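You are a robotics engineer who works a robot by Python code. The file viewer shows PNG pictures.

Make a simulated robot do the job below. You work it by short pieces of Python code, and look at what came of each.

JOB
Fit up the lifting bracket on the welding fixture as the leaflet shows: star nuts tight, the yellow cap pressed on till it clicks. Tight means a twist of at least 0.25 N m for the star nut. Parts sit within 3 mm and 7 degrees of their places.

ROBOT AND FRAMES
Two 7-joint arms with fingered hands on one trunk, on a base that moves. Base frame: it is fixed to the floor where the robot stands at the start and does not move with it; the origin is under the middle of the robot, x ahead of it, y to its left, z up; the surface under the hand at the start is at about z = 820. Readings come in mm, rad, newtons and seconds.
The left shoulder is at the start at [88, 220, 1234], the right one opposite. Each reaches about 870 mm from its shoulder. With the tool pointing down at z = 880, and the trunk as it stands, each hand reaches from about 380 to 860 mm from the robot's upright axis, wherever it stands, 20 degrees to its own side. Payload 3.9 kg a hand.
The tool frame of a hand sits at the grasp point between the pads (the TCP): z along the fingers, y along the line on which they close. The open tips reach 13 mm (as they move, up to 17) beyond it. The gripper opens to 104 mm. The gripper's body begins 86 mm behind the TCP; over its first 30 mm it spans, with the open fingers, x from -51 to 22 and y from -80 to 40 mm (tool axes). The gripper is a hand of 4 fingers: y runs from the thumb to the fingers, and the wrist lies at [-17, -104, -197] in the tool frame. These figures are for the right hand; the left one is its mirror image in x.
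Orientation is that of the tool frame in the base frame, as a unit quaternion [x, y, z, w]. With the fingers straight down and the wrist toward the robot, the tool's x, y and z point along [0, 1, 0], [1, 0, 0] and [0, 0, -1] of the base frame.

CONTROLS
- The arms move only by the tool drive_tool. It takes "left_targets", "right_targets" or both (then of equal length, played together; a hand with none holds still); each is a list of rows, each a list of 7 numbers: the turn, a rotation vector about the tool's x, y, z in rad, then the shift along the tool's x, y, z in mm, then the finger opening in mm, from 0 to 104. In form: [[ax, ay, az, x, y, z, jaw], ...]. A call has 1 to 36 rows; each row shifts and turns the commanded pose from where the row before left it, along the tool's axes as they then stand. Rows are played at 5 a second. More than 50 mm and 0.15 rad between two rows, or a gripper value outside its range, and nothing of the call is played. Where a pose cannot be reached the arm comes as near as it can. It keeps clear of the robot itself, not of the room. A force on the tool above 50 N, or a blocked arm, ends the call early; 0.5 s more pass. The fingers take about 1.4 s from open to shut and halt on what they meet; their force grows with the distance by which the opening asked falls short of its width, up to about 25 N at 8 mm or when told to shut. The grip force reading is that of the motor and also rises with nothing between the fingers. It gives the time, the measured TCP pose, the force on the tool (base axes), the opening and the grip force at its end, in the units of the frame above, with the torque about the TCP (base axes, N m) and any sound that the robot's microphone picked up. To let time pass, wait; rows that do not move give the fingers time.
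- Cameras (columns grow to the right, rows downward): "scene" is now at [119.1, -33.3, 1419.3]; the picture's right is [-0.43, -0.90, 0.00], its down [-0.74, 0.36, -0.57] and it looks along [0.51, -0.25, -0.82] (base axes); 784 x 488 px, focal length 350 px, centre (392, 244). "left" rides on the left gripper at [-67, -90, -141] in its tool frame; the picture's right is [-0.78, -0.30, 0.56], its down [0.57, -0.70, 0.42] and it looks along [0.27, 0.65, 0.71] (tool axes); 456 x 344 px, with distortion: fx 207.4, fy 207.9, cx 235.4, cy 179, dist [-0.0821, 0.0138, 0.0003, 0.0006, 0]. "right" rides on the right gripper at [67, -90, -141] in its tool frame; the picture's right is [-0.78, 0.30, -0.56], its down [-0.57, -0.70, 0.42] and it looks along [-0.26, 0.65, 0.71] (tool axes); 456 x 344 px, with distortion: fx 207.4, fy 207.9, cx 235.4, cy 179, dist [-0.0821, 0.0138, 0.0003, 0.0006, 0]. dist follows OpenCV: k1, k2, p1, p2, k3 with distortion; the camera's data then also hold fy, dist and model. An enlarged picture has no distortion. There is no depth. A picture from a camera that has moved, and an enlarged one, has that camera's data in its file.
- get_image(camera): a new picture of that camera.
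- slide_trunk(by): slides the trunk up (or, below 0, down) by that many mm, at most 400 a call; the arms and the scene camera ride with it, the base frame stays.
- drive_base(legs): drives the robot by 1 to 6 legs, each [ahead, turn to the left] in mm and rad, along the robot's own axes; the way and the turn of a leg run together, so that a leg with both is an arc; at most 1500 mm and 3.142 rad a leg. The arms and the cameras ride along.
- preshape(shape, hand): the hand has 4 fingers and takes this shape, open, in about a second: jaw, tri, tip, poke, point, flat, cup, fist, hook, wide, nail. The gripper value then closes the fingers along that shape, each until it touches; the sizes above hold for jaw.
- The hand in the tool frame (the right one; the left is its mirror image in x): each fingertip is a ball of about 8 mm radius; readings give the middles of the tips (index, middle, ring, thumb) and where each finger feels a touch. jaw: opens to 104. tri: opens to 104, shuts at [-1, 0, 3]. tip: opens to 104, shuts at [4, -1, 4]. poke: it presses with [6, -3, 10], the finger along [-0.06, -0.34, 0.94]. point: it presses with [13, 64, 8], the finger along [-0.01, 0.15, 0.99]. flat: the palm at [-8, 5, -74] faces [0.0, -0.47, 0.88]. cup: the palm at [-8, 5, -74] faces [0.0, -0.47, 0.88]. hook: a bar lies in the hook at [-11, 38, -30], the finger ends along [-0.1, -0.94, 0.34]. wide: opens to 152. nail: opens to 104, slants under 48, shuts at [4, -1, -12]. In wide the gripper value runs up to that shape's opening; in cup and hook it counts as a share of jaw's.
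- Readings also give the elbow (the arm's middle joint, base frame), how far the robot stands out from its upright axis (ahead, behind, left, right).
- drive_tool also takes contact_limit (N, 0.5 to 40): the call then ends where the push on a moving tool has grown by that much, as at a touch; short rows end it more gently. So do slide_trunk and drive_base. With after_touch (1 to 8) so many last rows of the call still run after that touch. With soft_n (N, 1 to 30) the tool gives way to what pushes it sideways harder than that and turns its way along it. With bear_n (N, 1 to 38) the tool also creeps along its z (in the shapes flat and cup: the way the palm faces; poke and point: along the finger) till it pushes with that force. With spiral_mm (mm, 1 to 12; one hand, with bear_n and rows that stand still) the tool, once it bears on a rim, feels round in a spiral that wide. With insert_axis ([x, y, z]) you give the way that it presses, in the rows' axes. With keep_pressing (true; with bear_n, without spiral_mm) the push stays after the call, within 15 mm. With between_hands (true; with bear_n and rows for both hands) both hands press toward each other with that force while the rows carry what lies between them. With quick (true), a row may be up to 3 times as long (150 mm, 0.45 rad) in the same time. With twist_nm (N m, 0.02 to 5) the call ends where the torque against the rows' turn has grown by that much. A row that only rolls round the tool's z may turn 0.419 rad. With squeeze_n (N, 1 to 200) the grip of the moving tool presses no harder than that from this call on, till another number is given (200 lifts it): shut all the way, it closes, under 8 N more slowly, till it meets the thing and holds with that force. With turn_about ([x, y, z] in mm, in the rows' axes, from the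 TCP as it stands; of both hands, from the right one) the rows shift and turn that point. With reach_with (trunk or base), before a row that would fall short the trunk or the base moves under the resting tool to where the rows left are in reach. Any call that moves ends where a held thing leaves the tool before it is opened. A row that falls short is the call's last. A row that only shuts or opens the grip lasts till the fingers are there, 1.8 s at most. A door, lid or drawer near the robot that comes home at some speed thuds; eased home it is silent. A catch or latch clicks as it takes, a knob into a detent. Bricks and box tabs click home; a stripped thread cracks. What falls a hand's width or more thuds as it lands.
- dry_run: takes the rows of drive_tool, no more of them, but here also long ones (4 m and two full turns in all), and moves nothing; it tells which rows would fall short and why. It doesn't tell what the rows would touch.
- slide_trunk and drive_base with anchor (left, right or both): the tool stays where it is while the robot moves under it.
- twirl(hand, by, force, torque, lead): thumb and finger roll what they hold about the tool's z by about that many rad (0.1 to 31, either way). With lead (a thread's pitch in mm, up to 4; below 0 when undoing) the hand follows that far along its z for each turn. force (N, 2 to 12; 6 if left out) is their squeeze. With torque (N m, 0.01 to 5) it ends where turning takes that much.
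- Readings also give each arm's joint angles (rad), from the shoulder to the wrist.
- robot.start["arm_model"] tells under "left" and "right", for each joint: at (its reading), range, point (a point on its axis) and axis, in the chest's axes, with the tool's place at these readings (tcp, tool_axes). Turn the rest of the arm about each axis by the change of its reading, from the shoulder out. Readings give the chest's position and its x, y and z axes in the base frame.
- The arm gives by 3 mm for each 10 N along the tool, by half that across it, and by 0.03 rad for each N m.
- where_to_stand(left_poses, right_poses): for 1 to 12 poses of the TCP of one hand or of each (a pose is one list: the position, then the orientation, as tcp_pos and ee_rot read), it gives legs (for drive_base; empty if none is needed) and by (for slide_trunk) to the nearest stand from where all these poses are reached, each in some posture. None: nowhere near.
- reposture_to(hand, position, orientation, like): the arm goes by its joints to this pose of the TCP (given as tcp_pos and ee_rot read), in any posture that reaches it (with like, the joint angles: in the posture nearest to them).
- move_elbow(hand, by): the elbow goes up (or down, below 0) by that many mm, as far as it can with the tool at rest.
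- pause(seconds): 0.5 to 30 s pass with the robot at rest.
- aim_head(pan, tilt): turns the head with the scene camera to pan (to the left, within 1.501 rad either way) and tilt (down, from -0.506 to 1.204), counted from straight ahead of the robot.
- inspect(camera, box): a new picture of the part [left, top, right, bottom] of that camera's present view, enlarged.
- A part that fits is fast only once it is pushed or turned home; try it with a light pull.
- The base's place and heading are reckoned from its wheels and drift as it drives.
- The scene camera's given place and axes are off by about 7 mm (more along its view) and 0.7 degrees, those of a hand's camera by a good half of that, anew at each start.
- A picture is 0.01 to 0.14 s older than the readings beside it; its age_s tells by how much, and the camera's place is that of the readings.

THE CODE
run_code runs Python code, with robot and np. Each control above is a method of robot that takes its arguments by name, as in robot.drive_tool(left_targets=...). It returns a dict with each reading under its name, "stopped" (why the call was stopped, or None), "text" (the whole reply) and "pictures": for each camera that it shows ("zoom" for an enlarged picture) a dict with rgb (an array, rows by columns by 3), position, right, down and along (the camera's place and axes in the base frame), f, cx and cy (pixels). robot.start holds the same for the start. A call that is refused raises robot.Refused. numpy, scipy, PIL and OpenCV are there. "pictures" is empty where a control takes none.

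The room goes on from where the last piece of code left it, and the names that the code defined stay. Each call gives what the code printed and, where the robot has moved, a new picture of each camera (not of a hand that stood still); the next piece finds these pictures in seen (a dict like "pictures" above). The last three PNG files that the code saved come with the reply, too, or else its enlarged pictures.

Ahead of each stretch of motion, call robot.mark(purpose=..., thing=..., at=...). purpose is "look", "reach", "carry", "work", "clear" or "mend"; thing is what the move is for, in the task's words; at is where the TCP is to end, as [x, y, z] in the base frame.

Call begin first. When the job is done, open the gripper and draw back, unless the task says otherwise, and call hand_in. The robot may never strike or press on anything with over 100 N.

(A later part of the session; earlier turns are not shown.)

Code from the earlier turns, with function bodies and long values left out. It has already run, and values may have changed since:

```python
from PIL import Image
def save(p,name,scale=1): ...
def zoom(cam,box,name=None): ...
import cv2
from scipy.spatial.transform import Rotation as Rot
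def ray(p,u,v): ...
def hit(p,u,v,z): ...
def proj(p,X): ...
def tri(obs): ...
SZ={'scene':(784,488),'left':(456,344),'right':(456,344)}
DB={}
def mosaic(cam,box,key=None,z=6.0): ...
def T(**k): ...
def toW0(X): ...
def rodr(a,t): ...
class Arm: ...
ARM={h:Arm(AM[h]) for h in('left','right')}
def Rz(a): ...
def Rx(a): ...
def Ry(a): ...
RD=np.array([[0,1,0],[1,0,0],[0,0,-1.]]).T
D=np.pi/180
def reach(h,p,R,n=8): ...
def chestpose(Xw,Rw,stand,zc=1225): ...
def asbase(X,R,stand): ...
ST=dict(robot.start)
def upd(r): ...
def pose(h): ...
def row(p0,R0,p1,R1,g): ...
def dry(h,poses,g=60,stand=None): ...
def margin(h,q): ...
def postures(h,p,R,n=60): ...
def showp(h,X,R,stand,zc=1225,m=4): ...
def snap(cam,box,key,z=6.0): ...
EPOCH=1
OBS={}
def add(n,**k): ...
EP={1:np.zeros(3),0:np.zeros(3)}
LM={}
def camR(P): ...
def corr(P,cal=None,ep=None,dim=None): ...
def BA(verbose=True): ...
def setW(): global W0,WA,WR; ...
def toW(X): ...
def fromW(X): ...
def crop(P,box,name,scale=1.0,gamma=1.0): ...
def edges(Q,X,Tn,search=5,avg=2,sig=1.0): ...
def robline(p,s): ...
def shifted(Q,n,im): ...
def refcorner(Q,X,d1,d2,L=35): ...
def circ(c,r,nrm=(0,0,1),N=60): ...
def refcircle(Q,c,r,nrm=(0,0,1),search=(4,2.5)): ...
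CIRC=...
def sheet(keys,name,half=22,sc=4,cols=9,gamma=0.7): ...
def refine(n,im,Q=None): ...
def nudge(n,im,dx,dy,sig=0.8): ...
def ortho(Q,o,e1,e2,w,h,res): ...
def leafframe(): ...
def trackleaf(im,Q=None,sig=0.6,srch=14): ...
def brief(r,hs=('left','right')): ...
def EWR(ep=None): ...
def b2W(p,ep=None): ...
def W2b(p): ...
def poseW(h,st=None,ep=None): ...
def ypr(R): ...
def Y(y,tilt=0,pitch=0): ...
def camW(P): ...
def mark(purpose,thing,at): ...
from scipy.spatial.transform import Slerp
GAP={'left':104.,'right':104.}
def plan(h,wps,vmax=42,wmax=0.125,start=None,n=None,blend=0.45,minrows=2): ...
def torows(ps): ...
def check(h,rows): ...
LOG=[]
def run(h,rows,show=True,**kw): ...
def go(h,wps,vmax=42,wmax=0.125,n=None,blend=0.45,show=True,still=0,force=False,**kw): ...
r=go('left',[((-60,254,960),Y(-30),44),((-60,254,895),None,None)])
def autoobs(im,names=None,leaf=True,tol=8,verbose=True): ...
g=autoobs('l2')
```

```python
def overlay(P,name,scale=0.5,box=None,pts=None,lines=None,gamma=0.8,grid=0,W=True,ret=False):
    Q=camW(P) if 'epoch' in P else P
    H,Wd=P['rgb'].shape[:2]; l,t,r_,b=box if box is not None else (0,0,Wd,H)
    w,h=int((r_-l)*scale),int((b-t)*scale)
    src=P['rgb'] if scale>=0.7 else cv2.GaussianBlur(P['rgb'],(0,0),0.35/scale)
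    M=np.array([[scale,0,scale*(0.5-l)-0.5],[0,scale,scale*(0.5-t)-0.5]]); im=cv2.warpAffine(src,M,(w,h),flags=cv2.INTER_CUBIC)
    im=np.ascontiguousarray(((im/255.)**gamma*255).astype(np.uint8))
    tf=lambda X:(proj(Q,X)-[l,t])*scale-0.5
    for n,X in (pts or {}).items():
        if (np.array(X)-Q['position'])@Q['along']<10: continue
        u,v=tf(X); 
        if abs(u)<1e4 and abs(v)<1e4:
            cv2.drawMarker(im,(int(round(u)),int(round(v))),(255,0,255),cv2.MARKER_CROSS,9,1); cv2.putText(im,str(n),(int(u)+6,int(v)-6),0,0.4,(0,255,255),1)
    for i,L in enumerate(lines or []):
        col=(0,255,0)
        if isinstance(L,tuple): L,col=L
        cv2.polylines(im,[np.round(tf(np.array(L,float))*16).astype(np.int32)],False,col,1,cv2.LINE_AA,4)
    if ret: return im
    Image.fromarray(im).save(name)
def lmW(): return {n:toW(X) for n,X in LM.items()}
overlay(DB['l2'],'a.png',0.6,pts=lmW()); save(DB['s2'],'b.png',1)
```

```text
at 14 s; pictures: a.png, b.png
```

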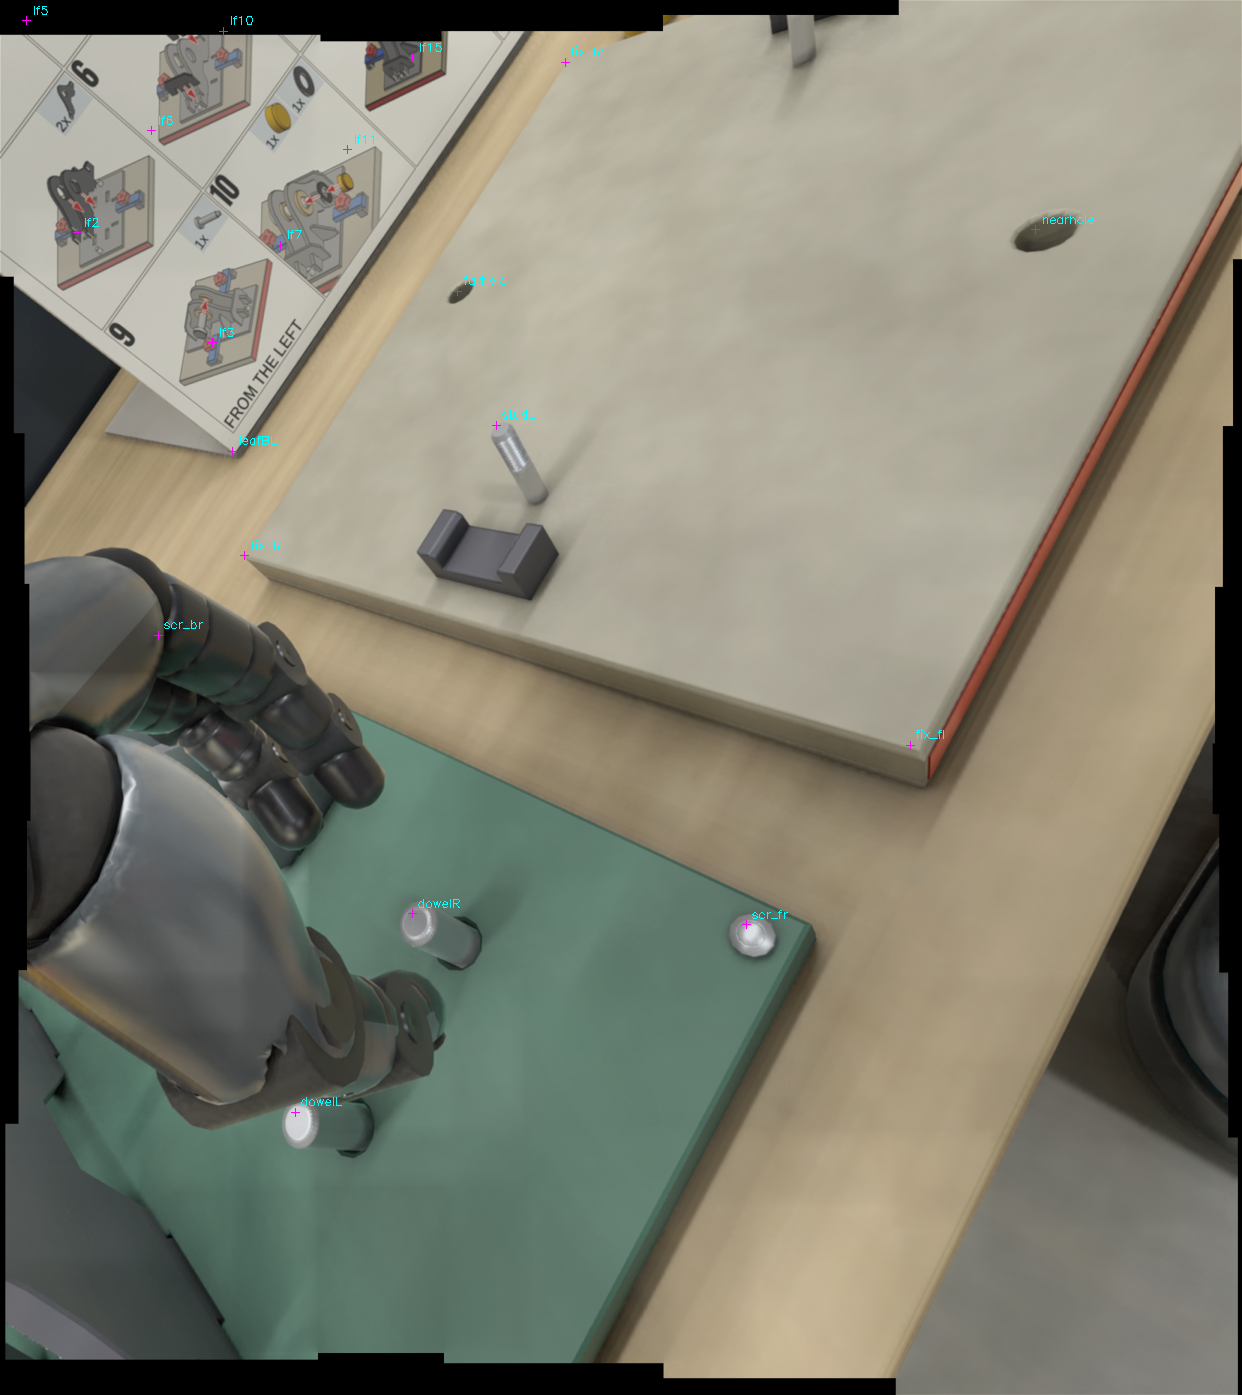

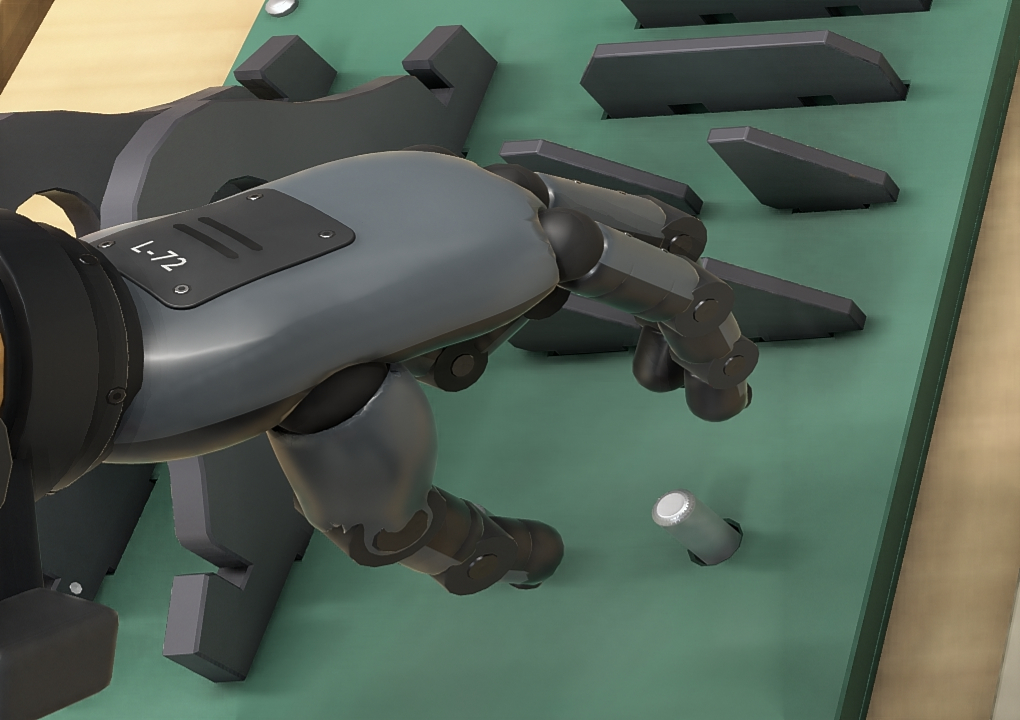

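```python
def pick(im,sc,ref=True,sig=0.7,off=(0,0),**k):
    for n,(u,v) in k.items():
        OBS[(n,im)]=np.array([u/sc+off[0],v/sc+off[1],2.5])
        if ref and n in CIRC:
            Q=shifted(corr(DB[im]),n,im); p,r_,e=refcircle(Q,LM[n],CIRC[n],search=(5,4,2.5)); d=p-OBS[(n,im)][:2]
            ok=abs(r_-CIRC[n])<0.35 and np.linalg.norm(d)<6
            print(n,d,'r %.2f e %.2f'%(r_,e),ok)
            if ok: OBS[(n,im)]=np.r_[p,sig]
pick('l2',0.6,farhole=(460,292),nearhole=(1046,231),studL=(501,430),scr_fr=(752,934),dowelR=(417,924),dowelL=(298,1125),leafBL=(235,454))
def tipsB(st,h): return np.array(st[h+'_tcp_pos'])+np.array(st[h+'_fingertips'])@Rot.from_quat(st[h+'_ee_rot']).as_matrix().T
def tipsW(h,st=None,ep=None): return np.array([b2W(x,ep) for x in tipsB(ST if st is None else st,h)])
def ballcirc(Q,c,r=8): 
    X=circ(c,r,c-Q['position'],48)[0]; return np.r_[X,X[:1]]
for k,nm,box,sc in(('l2','a.png',(400,1150,900,1850),1.5),('s2','b.png',(420,280,820,640),2.5)):
    P=DB[k];Q=camW(P); overlay(P,nm,sc,box,lines=[ballcirc(Q,c) for c in tipsW('left')],gamma=0.55)
```

```text
farhole [0.92 2.03] r 6.16 e 0.31 True
nearhole [-1.3   5.17] r 6.37 e 0.45 True
studL [-1.17 -0.56] r 2.97 e 0.04 True
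scr_fr [-0.12  2.05] r 4.87 e 0.47 True
dowelR [-0.31 -1.72] r 4.53 e 0.48 True
dowelL [ 0.43 -4.93] r 4.26 e 0.26 True
at 14 s; pictures: a.png, b.png
```

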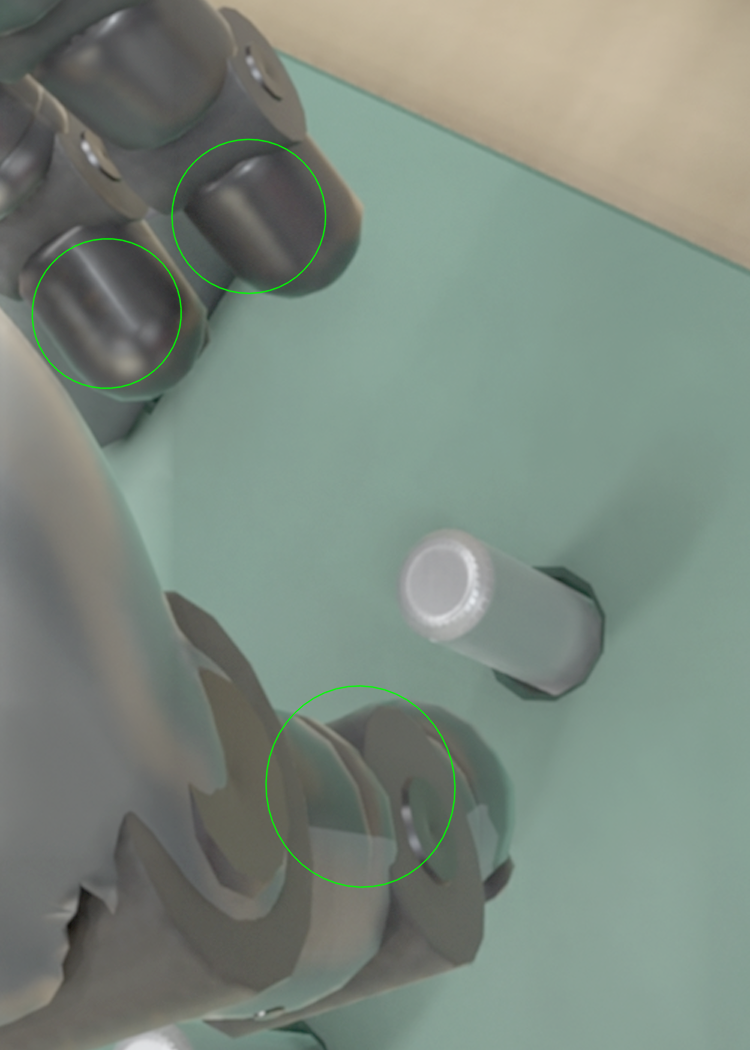

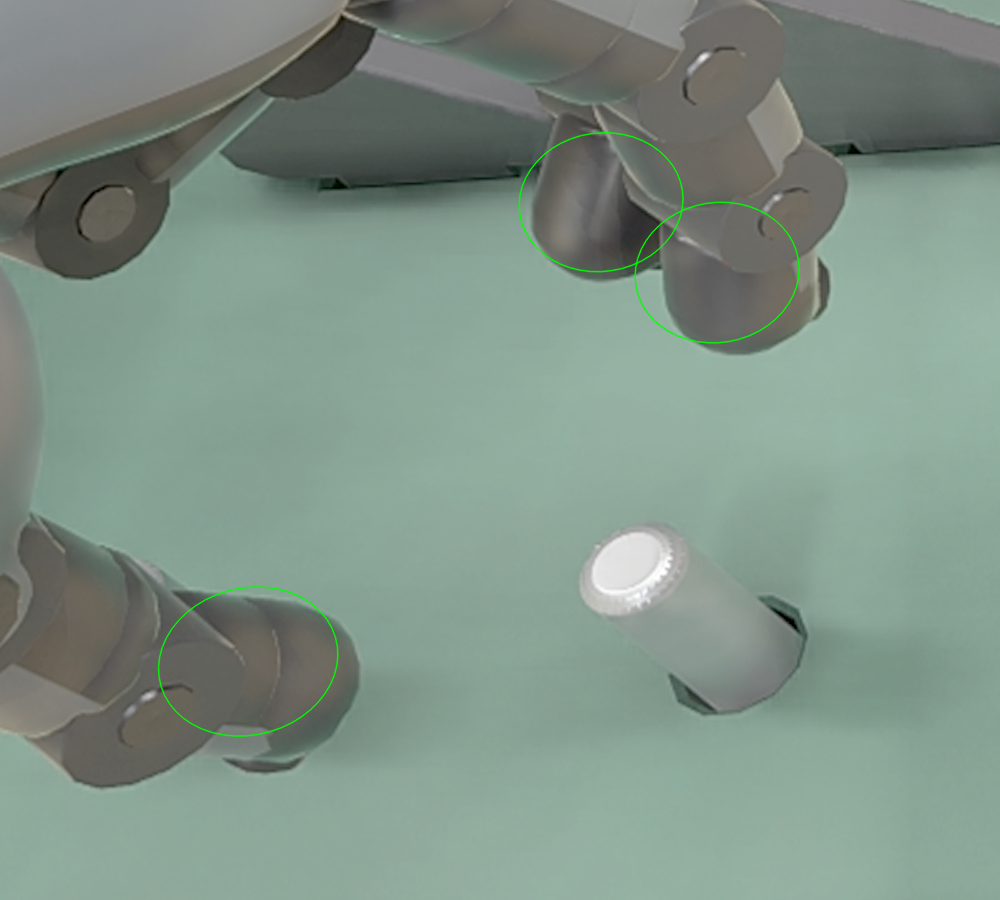

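```python
BA(False); print(trackleaf('l2'))
print(autoobs('s2',names=['dowelR','scr_fr','scr_bl'],leaf=False))
pr=BA(); setW()
for n in('farhole','nearhole','studL','studR','dowelL','dowelR','scr_fr','scr_fl','scr_br','pl_hf','pl_hn'): print(n,toW(LM[n]))
print(poseW('left')[0])
for k,nm,box,sc in(('l2','a.png',(400,1150,900,1850),1.5),('s2','b.png',(420,280,820,640),2.5)):
    P=DB[k];Q=camW(P); overlay(P,nm,sc,box,lines=[ballcirc(Q,c) for c in tipsW('left')],pts={'d':toW(LM['dowelR'])},gamma=0.55)
```

```text
5
dowelR [ 1.02 -0.82] r 4.40 e 0.26 True
[('dowelR', 's2')]
scene [-4.26  1.9  -4.13 -4.33 -3.87  1.66] +- [1.16 1.42 2.09 1.08 1.19 1.39]
left [-0.83 -1.12  3.2  -5.25  6.75 -2.32] +- [1.35 1.16 1.79 1.18 1.24 1.34]
right [-0.79 -1.83  1.45  1.98 -1.89  1.35] +- [1.45 1.35 1.96 1.35 1.39 1.32]
{0: array([-1.55, -0.12,  4.8 ])}
l0 8 rms 0.41 worst fix_bl 0.8 [0.16 0.01 0.16 0.22 0.32 0.33]
l1 29 rms 1.09 worst clamp1 3.8 [-0.15 -0.   -0.21  0.36  0.28  0.21]
l2 12 rms 0.41 worst leafBL 1.0 [-0.02 -0.02  0.06 -0.94 -0.28 -0.72]
r0 28 rms 2.03 worst cap 8.3 [-0.14 -0.05 -0.11  0.26 -0.32 -0.24]
r1 16 rms 1.15 worst bush2 2.9 [ 0.12  0.03  0.12 -0.14  0.2   0.32]
s0 49 rms 0.63 worst bush2 2.4 [ 0.07 -0.08 -0.01 -0.02 -0.   -0.31]
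s1 46 rms 1.00 worst fix_fr 3.7 [-0.07  0.07  0.02  0.07  0.1   0.41]
s2 1 rms 0.04 worst dowelR 0.0 [-0.02  0.02 -0.01 -0.14 -0.17 -0.06]
sd farhole [0.97 0.87 2.17]
farhole [107.9   0.  836.9]
nearhole [-107.9    0.   836.9]
studL [ -0.02 104.94 871.76]
studR [   0.06 -104.92  871.75]
dowelL [-60.   314.78 858.93]
dowelR [-60.1  254.74 858.91]
scr_fr [-126.06  213.79  835.83]
scr_fl [-126.23  465.77  835.84]
scr_br [165.86 213.98 835.84]
pl_hf [ 170.33 -448.69  826.2 ]
pl_hn [ -45.39 -449.17  837.2 ]
[-61.36 254.13 896.8 ]
at 14 s; pictures: a.png, b.png
```

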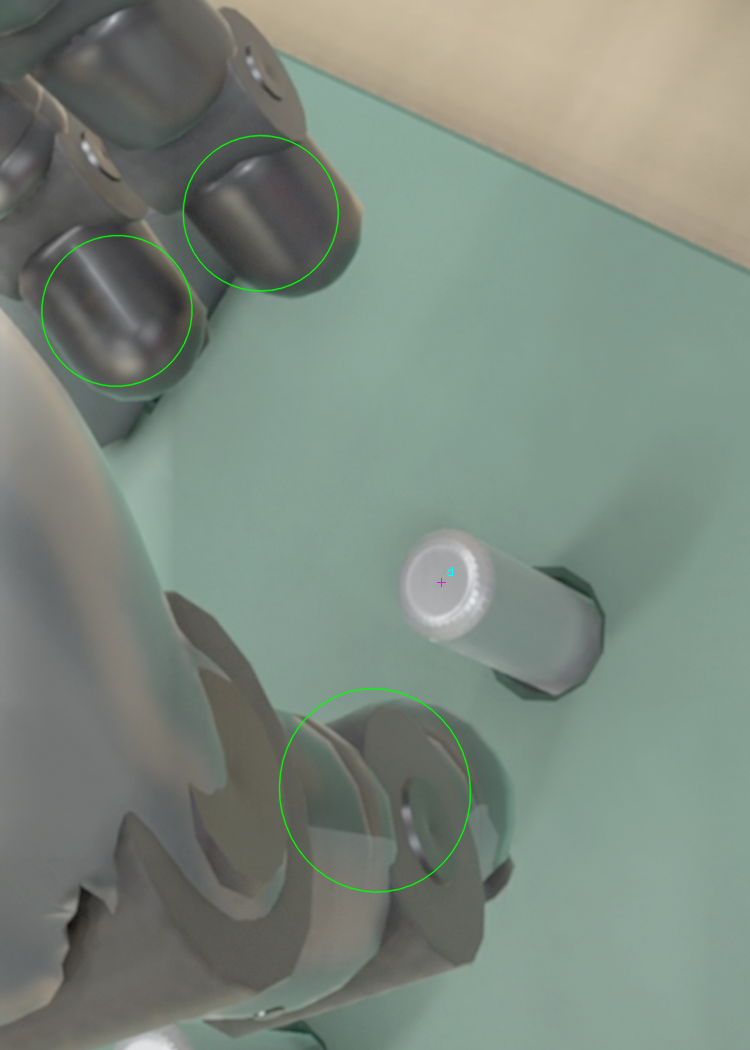

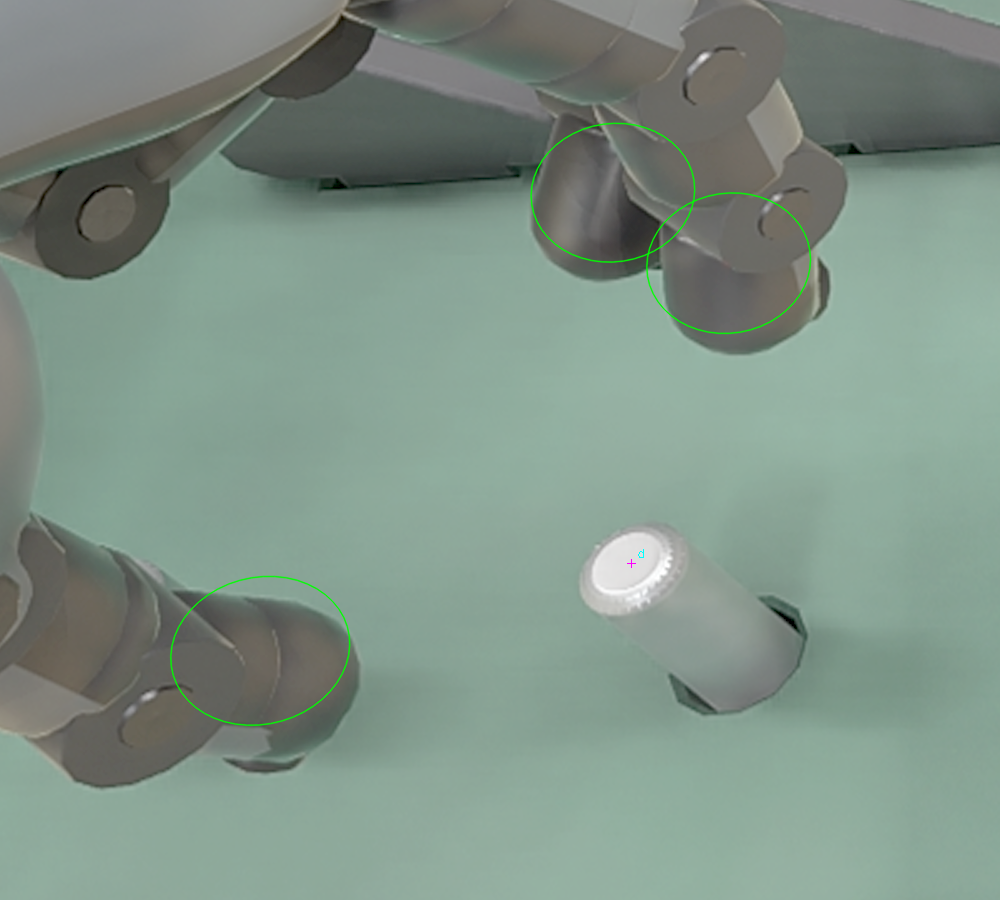

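```python
def at_tool(X,R,off): return np.array(X,float)-R@np.array(off,float)
def shut(h,g=0,n=1,show=True,**kw):
    return run(h,[[0]*6+[float(g)]]*n,show,**kw)
R=Y(-30); d=toW(LM['dowelR'])
p=at_tool([d[0],d[1],857],R,(1,0.7,0))
r=go('left',[(p,R,30)],vmax=14,show=True)
r=shut('left',0,squeeze_n=15)
```

```text
t 15.2 stopped: None
left W [-60.37 254.08 854.9 ] yaw/tilt [-29.98   0.     0.  ] F [-0.54  0.01  0.1 ] T [-0.01  0.02 -0.02] gap 30.4 grip 0.0
   tips [[-8.9, 22.4, 4.1], [11.0, 22.6, 3.9], [30.2, -7.1, -54.2], [-1.2, -21.9, 2.5]] q [-0.602, 0.929, 0.225, 2.232, 1.1, -0.935, -0.272]
   >> left joints allow a turn about the tool's z of: [3.316, -2.618]
t 17.8 stopped: None
left W [-60.09 254.18 855.1 ] yaw/tilt [-30.09  -0.11   0.04] F [-0.01 -1.39  0.4 ] T [-0.02  0.03 -0.01] gap 0.3 grip 10.9
   tips [[-7.4, 5.3, 3.6], [11.1, 8.0, 3.9], [29.8, -6.7, -64.5], [0.5, -11.2, 3.5]] q [-0.602, 0.929, 0.227, 2.231, 1.103, -0.935, -0.274]
   >> left_mean force: [0.07, -0.45, 0.08]
   >> left_touch: [[-2.2, 1.8, 5.0], [7.9, 4.3, 4.0], -, [0.8, -5.6, 2.7]]
   >> right_mean force: [-0.14, -0.06, 0.11]
   >> left joints allow a turn about the tool's z of: [3.316, -2.618]
at 18 s; pictures: scene, left
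```

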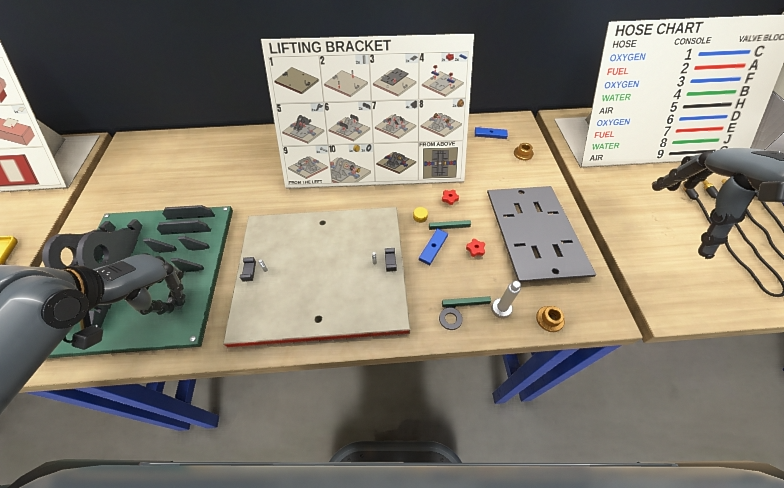

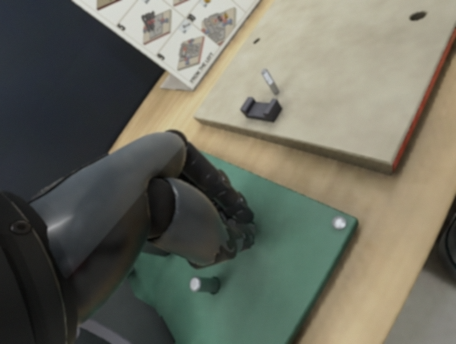

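```python
def pix(cam,X):
    """pixel in the plain picture of a W point"""
    P=dict(robot.get_image(camera=cam)['pictures'][cam]); P['cam']=cam; P['epoch']=EPOCH
    return proj(camW(P),np.array(X,float))
def shot(cam,X,key=None,z=6.0,span=None):
    u,v=pix(cam,X); W,H=SZ[cam]; tw,th=(W/z,H/z) if span is None else span
    l=float(np.clip(u-tw/2,0,W-tw)); t=float(np.clip(v-th/2,0,H-th))
    P=mosaic(cam,[l,t,l+tw*0.9999,t+th*0.9999],key,z); P['st']={k:ST[k] for k in ST if k not in('text','arm_model')}; P['epoch']=EPOCH
    return P
def around(P,X,mm):
    Q=camW(P); u,v=proj(Q,np.array(X,float)); d=(np.array(X)-Q['position'])@Q['along']; h=mm*Q['f']/d
    return (u-h,v-h,u+h,v+h)
def show(P,X,mm,name,size=800,**kw):
    b=around(P,X,mm); return overlay(P,name,size/(b[2]-b[0]),b,**kw)
def cyl(Q,a,b,r):
    a=np.array(a,float);b=np.array(b,float); ax=b-a
    out=[]
    for c in(a,b): X=circ(c,r,ax,40)[0]; out.append(np.r_[X,X[:1]])
    n=np.cross(ax,a-Q['position']); n/=np.linalg.norm(n)
    return out+[np.array([a+r*n,b+r*n]),np.array([a-r*n,b-r*n])]
p,R=poseW('left')
a=shot('scene',p,'s3'); b=shot('left',p,'l3',span=(110,90))
c=p+R@[3,0.1,0]
for P,nm in((a,'a.png'),(b,'b.png')): show(P,p-[0,0,8],35,nm,gamma=0.55,lines=cyl(camW(P),[c[0],c[1],834],[c[0],c[1],857.5],6))
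```

```text
at 18 s; pictures: a.png, b.png
```

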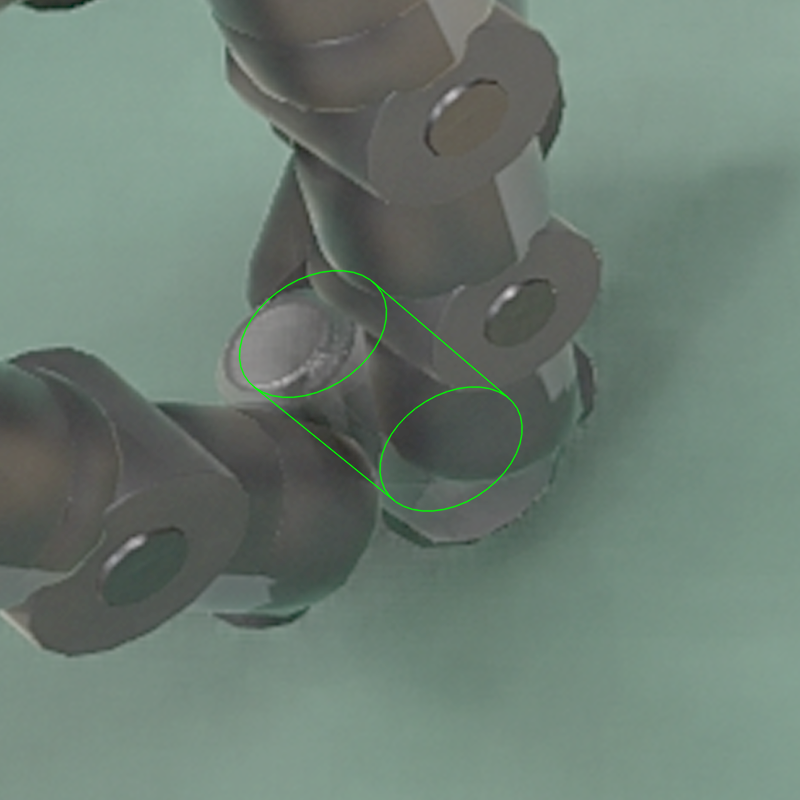

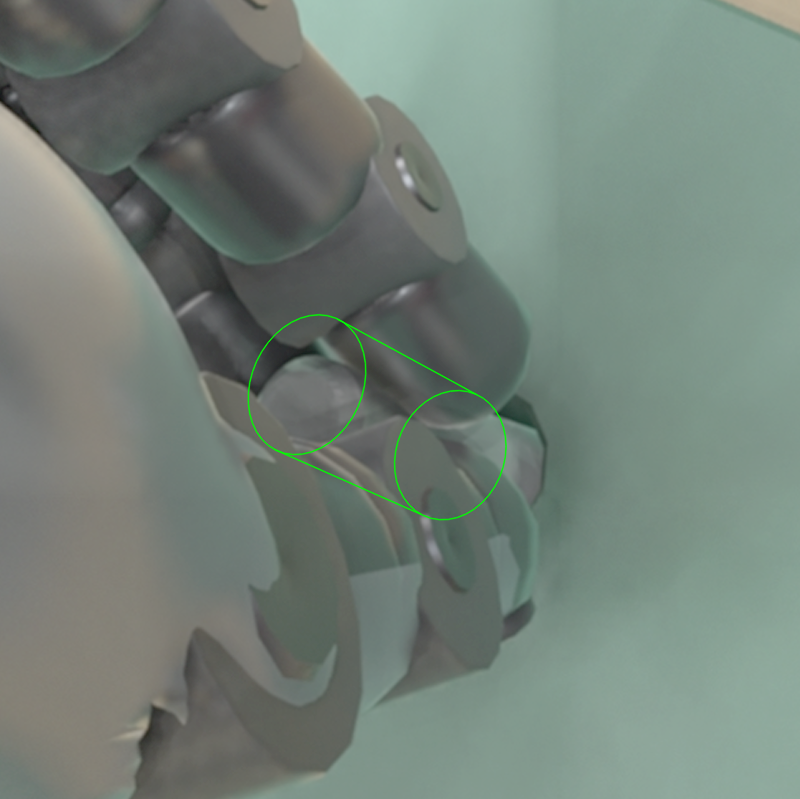

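```python
def standW():
    c=np.array(ST['chest position']); ax=np.array(ST['chest axes'])[0]@EWR(); p=b2W(c); return (p[0],p[1],np.arctan2(ax[1],ax[0])),c[2]
stand,zc=standW(); print(stand,zc)
for n,X,R in[('hover',(60,-449,960),Y(90)),('grasp',(60,-449,816),Y(90)),('place',(0,0,830),Y(90)),('nutL',(0,105,880),Y(60)),('nutR',(0,-105,880),Y(45))]:
    print(n); showp('right',X,R,stand,zc,m=6)
```

```text
(np.float64(-480.2238348134535), np.float64(-107.93057457068981), np.float64(-0.07799562935795944)) 1224.6
hover
    [ 1.29  1.3  -1.68  1.21 -0.58  1.22  1.32] elbow [ 263. -451. 1254.] marg 0.79
    [ 0.89  1.19 -1.    1.14 -0.99  1.4   1.47] elbow [ 252. -455. 1186.] marg 0.60
    [ 0.73  1.12 -0.56  1.5   1.9  -1.5  -1.25] elbow [ 241. -454. 1156.] marg 0.51
    [ 1.32  1.32 -1.47  1.46  2.4  -1.19 -1.47] elbow [ 261. -451. 1270.] marg 0.46
    [ 0.69  0.99 -0.47  1.1  -1.39  1.62  1.55] elbow [ 251. -435. 1125.] marg 0.39
    [1.8  0.03 2.34 1.51 1.63 1.78 0.34] elbow [ 372. -149. 1274.] marg 0.23
grasp
    [ 1.1   1.06 -1.78  0.97 -0.44  1.09  1.08] elbow [ 290. -422. 1183.] marg 0.78
    [ 0.83  0.99 -1.18  0.89 -0.92  1.24  1.23] elbow [ 269. -423. 1132.] marg 0.77
    [ 0.73  0.99 -0.83  1.26  1.89 -1.28 -1.49] elbow [ 256. -429. 1122.] marg 0.73
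    [ 0.68  0.89 -0.78  0.85 -1.25  1.37  1.29] elbow [ 258. -412. 1097.] marg 0.64
    [ 0.59  0.76 -0.41  0.83 -1.59  1.5   1.3 ] elbow [ 252. -394. 1067.] marg 0.50
    [ 1.28  1.04 -2.13  1.02 -0.14  1.03  0.96] elbow [ 306. -411. 1212.] marg 0.44
place
    [ 1.08  0.43 -1.37  1.59  1.37 -0.78 -0.38] elbow [ 347. -266. 1111.] marg 0.83
    [ 1.22  0.41 -1.57  1.2  -1.18  0.66  2.2 ] elbow [ 362. -251. 1143.] marg 0.80
    [ 1.38  0.41 -1.82  1.24 -0.84  0.51  2.07] elbow [ 374. -239. 1182.] marg 0.74
    [ 1.66  0.35 -1.95  1.56  2.14 -0.29 -0.57] elbow [ 380. -199. 1256.] marg 0.61
    [ 1.5   0.39 -2.01  1.29 -0.51  0.41  1.89] elbow [ 379. -225. 1211.] marg 0.56
    [ 1.64  0.34 -2.2   1.38  0.02  0.31  1.53] elbow [ 381. -203. 1245.] marg 0.37
nutL
    [ 1.54  0.22 -1.78  1.55  0.93 -0.56  0.95] elbow [ 376. -171. 1214.] marg 0.62
    [ 1.05  0.14 -1.32  1.52  0.73 -0.95  0.51] elbow [ 335. -189. 1085.] marg 0.55
    [ 1.94  0.07 -2.22  1.49  0.59 -0.14  1.77] elbow [ 353. -105. 1305.] marg 0.34
    [ 0.65 -0.13 -0.95  1.44  0.41 -1.21  0.1 ] elbow [ 249. -141. 1005.] marg 0.27
    [ 2.32 -0.25 -2.32  1.46  2.58  0.12  0.29] elbow [ 270.   -7. 1346.] marg 0.15
    [ 2.3  -0.26 -2.32  1.25 -2.59 -0.11 -0.82] elbow [ 273.   -7. 1340.] marg 0.14
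nutR
    [ 1.47  0.82 -1.7   1.78 -2.04  0.56 -2.45] elbow [ 354. -339. 1248.] marg 0.55
    [ 1.77  0.7  -2.02  1.77 -2.04  0.36 -2.17] elbow [ 363. -288. 1316.] marg 0.55
    [ 0.28  0.24 -0.73  1.99  0.35 -1.36  0.08] elbow [ 177. -267.  957.] marg 0.52
    [ 1.49  0.84 -1.95  2.05  0.5  -0.57  1.32] elbow [ 351. -345. 1250.] marg 0.47
    [ 1.04  0.84 -1.48  2.07  0.61 -0.84  0.87] elbow [ 316. -376. 1145.] marg 0.45
    [ 2.03  0.51 -2.24  1.79 -2.33  0.22 -1.58] elbow [ 355. -216. 1369.] marg 0.33
at 18 s; pictures: none, as the robot has not moved
```

```python
def chest2W():
    c=b2W(ST['chest position']); Rc=EWR().T@np.array(ST['chest axes']).T; return c,Rc
def ikW(h,X,R,q0):
    c,Rc=chest2W(); return ARM[h].ik(Rc.T@(np.array(X,float)-c),Rc.T@R,q0)
def fkW(h,q):
    c,Rc=chest2W(); x,R,P,A=ARM[h].fk(q); return c+Rc@x,Rc@R,P@Rc.T+c
def sweep(h,q1,n=11):
    q0=np.array(ST[h+'_joint angles'])
    for t in np.linspace(0,1,n):
        x,R,P=fkW(h,q0+(q1-q0)*t); print('%.1f'%t,'tcp',x.round(),'z-axis',R[:,2],'elbow',P[3].round(),'wrist',P[5].round())
q1,ok=ikW('right',(60,-449,960),Y(90),[0.9,1.2,-0.85,1.5,2.0,-1.4,-1.3]); print(q1,ok); sweep('right',q1)
```

```text
[ 0.87  1.23 -0.82  1.49  2.06 -1.38 -1.3 ] True
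0.0 tcp [ -76. -547. 1038.] z-axis [-0.  0. -1.] elbow [-448. -512. 1455.] wrist [-181. -556. 1235.]
0.1 tcp [ -30. -593. 1060.] z-axis [ 0.13 -0.13 -0.98] elbow [-452. -541. 1429.] wrist [-161. -579. 1241.]
0.2 tcp [  -1. -638. 1072.] z-axis [ 0.18 -0.25 -0.95] elbow [-451. -566. 1401.] wrist [-141. -601. 1242.]
0.3 tcp [  15. -674. 1071.] z-axis [ 0.16 -0.35 -0.92] elbow [-444. -587. 1371.] wrist [-120. -620. 1240.]
0.4 tcp [  23. -697. 1056.] z-axis [ 0.09 -0.4  -0.91] elbow [-432. -603. 1340.] wrist [ -98. -634. 1232.]
0.5 tcp [  28. -700. 1032.] z-axis [-0.   -0.42 -0.91] elbow [-414. -614. 1309.] wrist [ -74. -642. 1221.]
0.6 tcp [  33. -682. 1003.] z-axis [-0.08 -0.4  -0.91] elbow [-392. -620. 1280.] wrist [ -47. -643. 1208.]
0.7 tcp [  39. -645.  977.] z-axis [-0.12 -0.36 -0.93] elbow [-365. -621. 1254.] wrist [ -18. -635. 1193.]
0.8 tcp [  47. -591.  959.] z-axis [-0.11 -0.29 -0.95] elbow [-336. -615. 1230.] wrist [  13. -618. 1178.]
0.9 tcp [  55. -524.  953.] z-axis [-0.07 -0.18 -0.98] elbow [-304. -604. 1210.] wrist [  45. -590. 1166.]
1.0 tcp [  60. -449.  960.] z-axis [-0.  0. -1.] elbow [-272. -587. 1194.] wrist [  77. -553. 1157.]
at 18 s; pictures: none, as the robot has not moved
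```

```python
def repost(h,X,R,like,show=True):
    q,ok=ikW(h,X,R,like); assert ok
    r=upd(robot.reposture_to(hand=h,position=[float(x) for x in W2b(X)],orientation=[float(x) for x in Rot.from_matrix(EWR()@R).as_quat()],like=[float(x) for x in q]))
    if show: brief(r,(h,))
    return r
mark('reach','base plate',(62,-449,920))
r=upd(robot.preshape(shape='wide',hand='right')); GAP['right']=152.
r=repost('right',(62,-449,920),Y(90),q1)
p,R=poseW('left')
R2=Y(-75); p2=at_tool([107.9,0,885],R2,(3,0,0))
mark('carry','dowel',(108,0,860))
r=go('left',[(p+[0,0,25],None),(p+[0,0,70],None),(p2+[0,0,40],R2),(p2,None)],vmax=36)
```

```text
t 22.9 stopped: None
right W [  61.8  -449.71  919.5 ] yaw/tilt [89.89 -0.02  0.11] F [ 0.57 -0.1   0.5 ] T [ 0.   -0.03  0.02] gap 151.5 grip 0.1
   tips [[14.4, 83.0, -13.5], [-11.2, 83.9, -12.8], [-37.1, 83.1, -16.5], [0.1, -84.4, -14.2]] q [0.862, 1.19, -0.876, 1.45, 2.042, -1.325, -1.353]
   >> left_touch: [[-2.2, 3.0, 5.3], [6.5, 5.3, 4.5], -, [1.1, -5.7, 1.4]]
t 26.2 stopped: None
left W [103.11   1.63 885.2 ] yaw/tilt [-74.97   0.22   0.13] F [-0.46  0.36 -0.3 ] T [-0.03 -0.   -0.01] gap 1.0 grip 10.6
   tips [[-7.5, 4.2, 4.1], [11.1, 8.0, 3.9], [30.1, -3.7, -63.9], [0.2, -11.2, 1.7]] q [0.531, 0.812, -0.548, 1.752, 1.323, -1.196, -0.597]
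   >> left_touch: [[-2.0, 2.5, 3.8], [7.3, 4.5, 4.2], -, [1.3, -5.5, 3.4]]
   >> left joints allow a turn about the tool's z of: [2.618, -2.618]
at 26 s; pictures: scene, right, left
```

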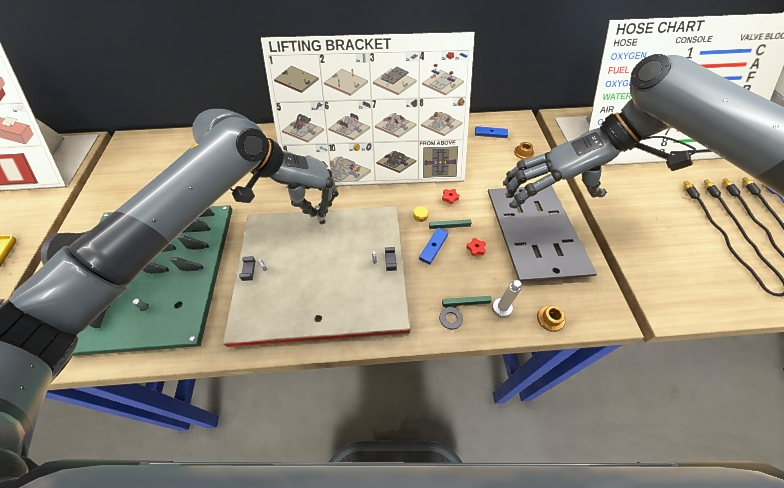

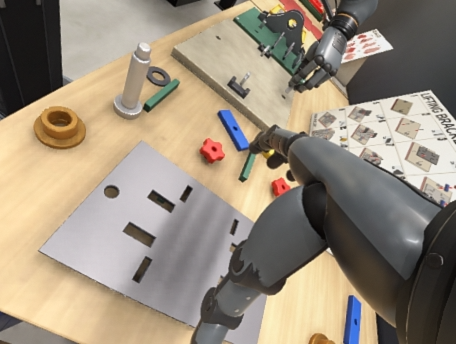

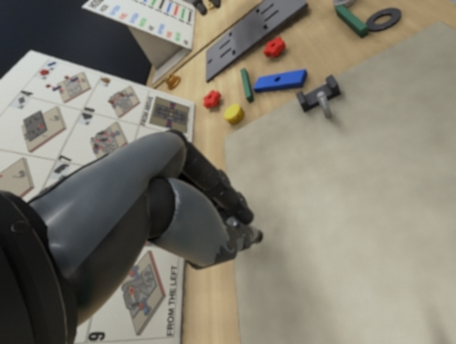

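```python
snap('right',[20,0,350,300],'r4'); snap('left',[0,0,400,300],'l4'); snap('scene',[225,150,420,340],'s4')
overlay(DB['r4'],'a.png',0.6,pts=lmW()); overlay(DB['l4'],'b.png',0.5,pts=lmW()); overlay(DB['s4'],'c.png',1,pts=lmW())
```

```text
at 26 s; pictures: a.png, b.png, c.png
```

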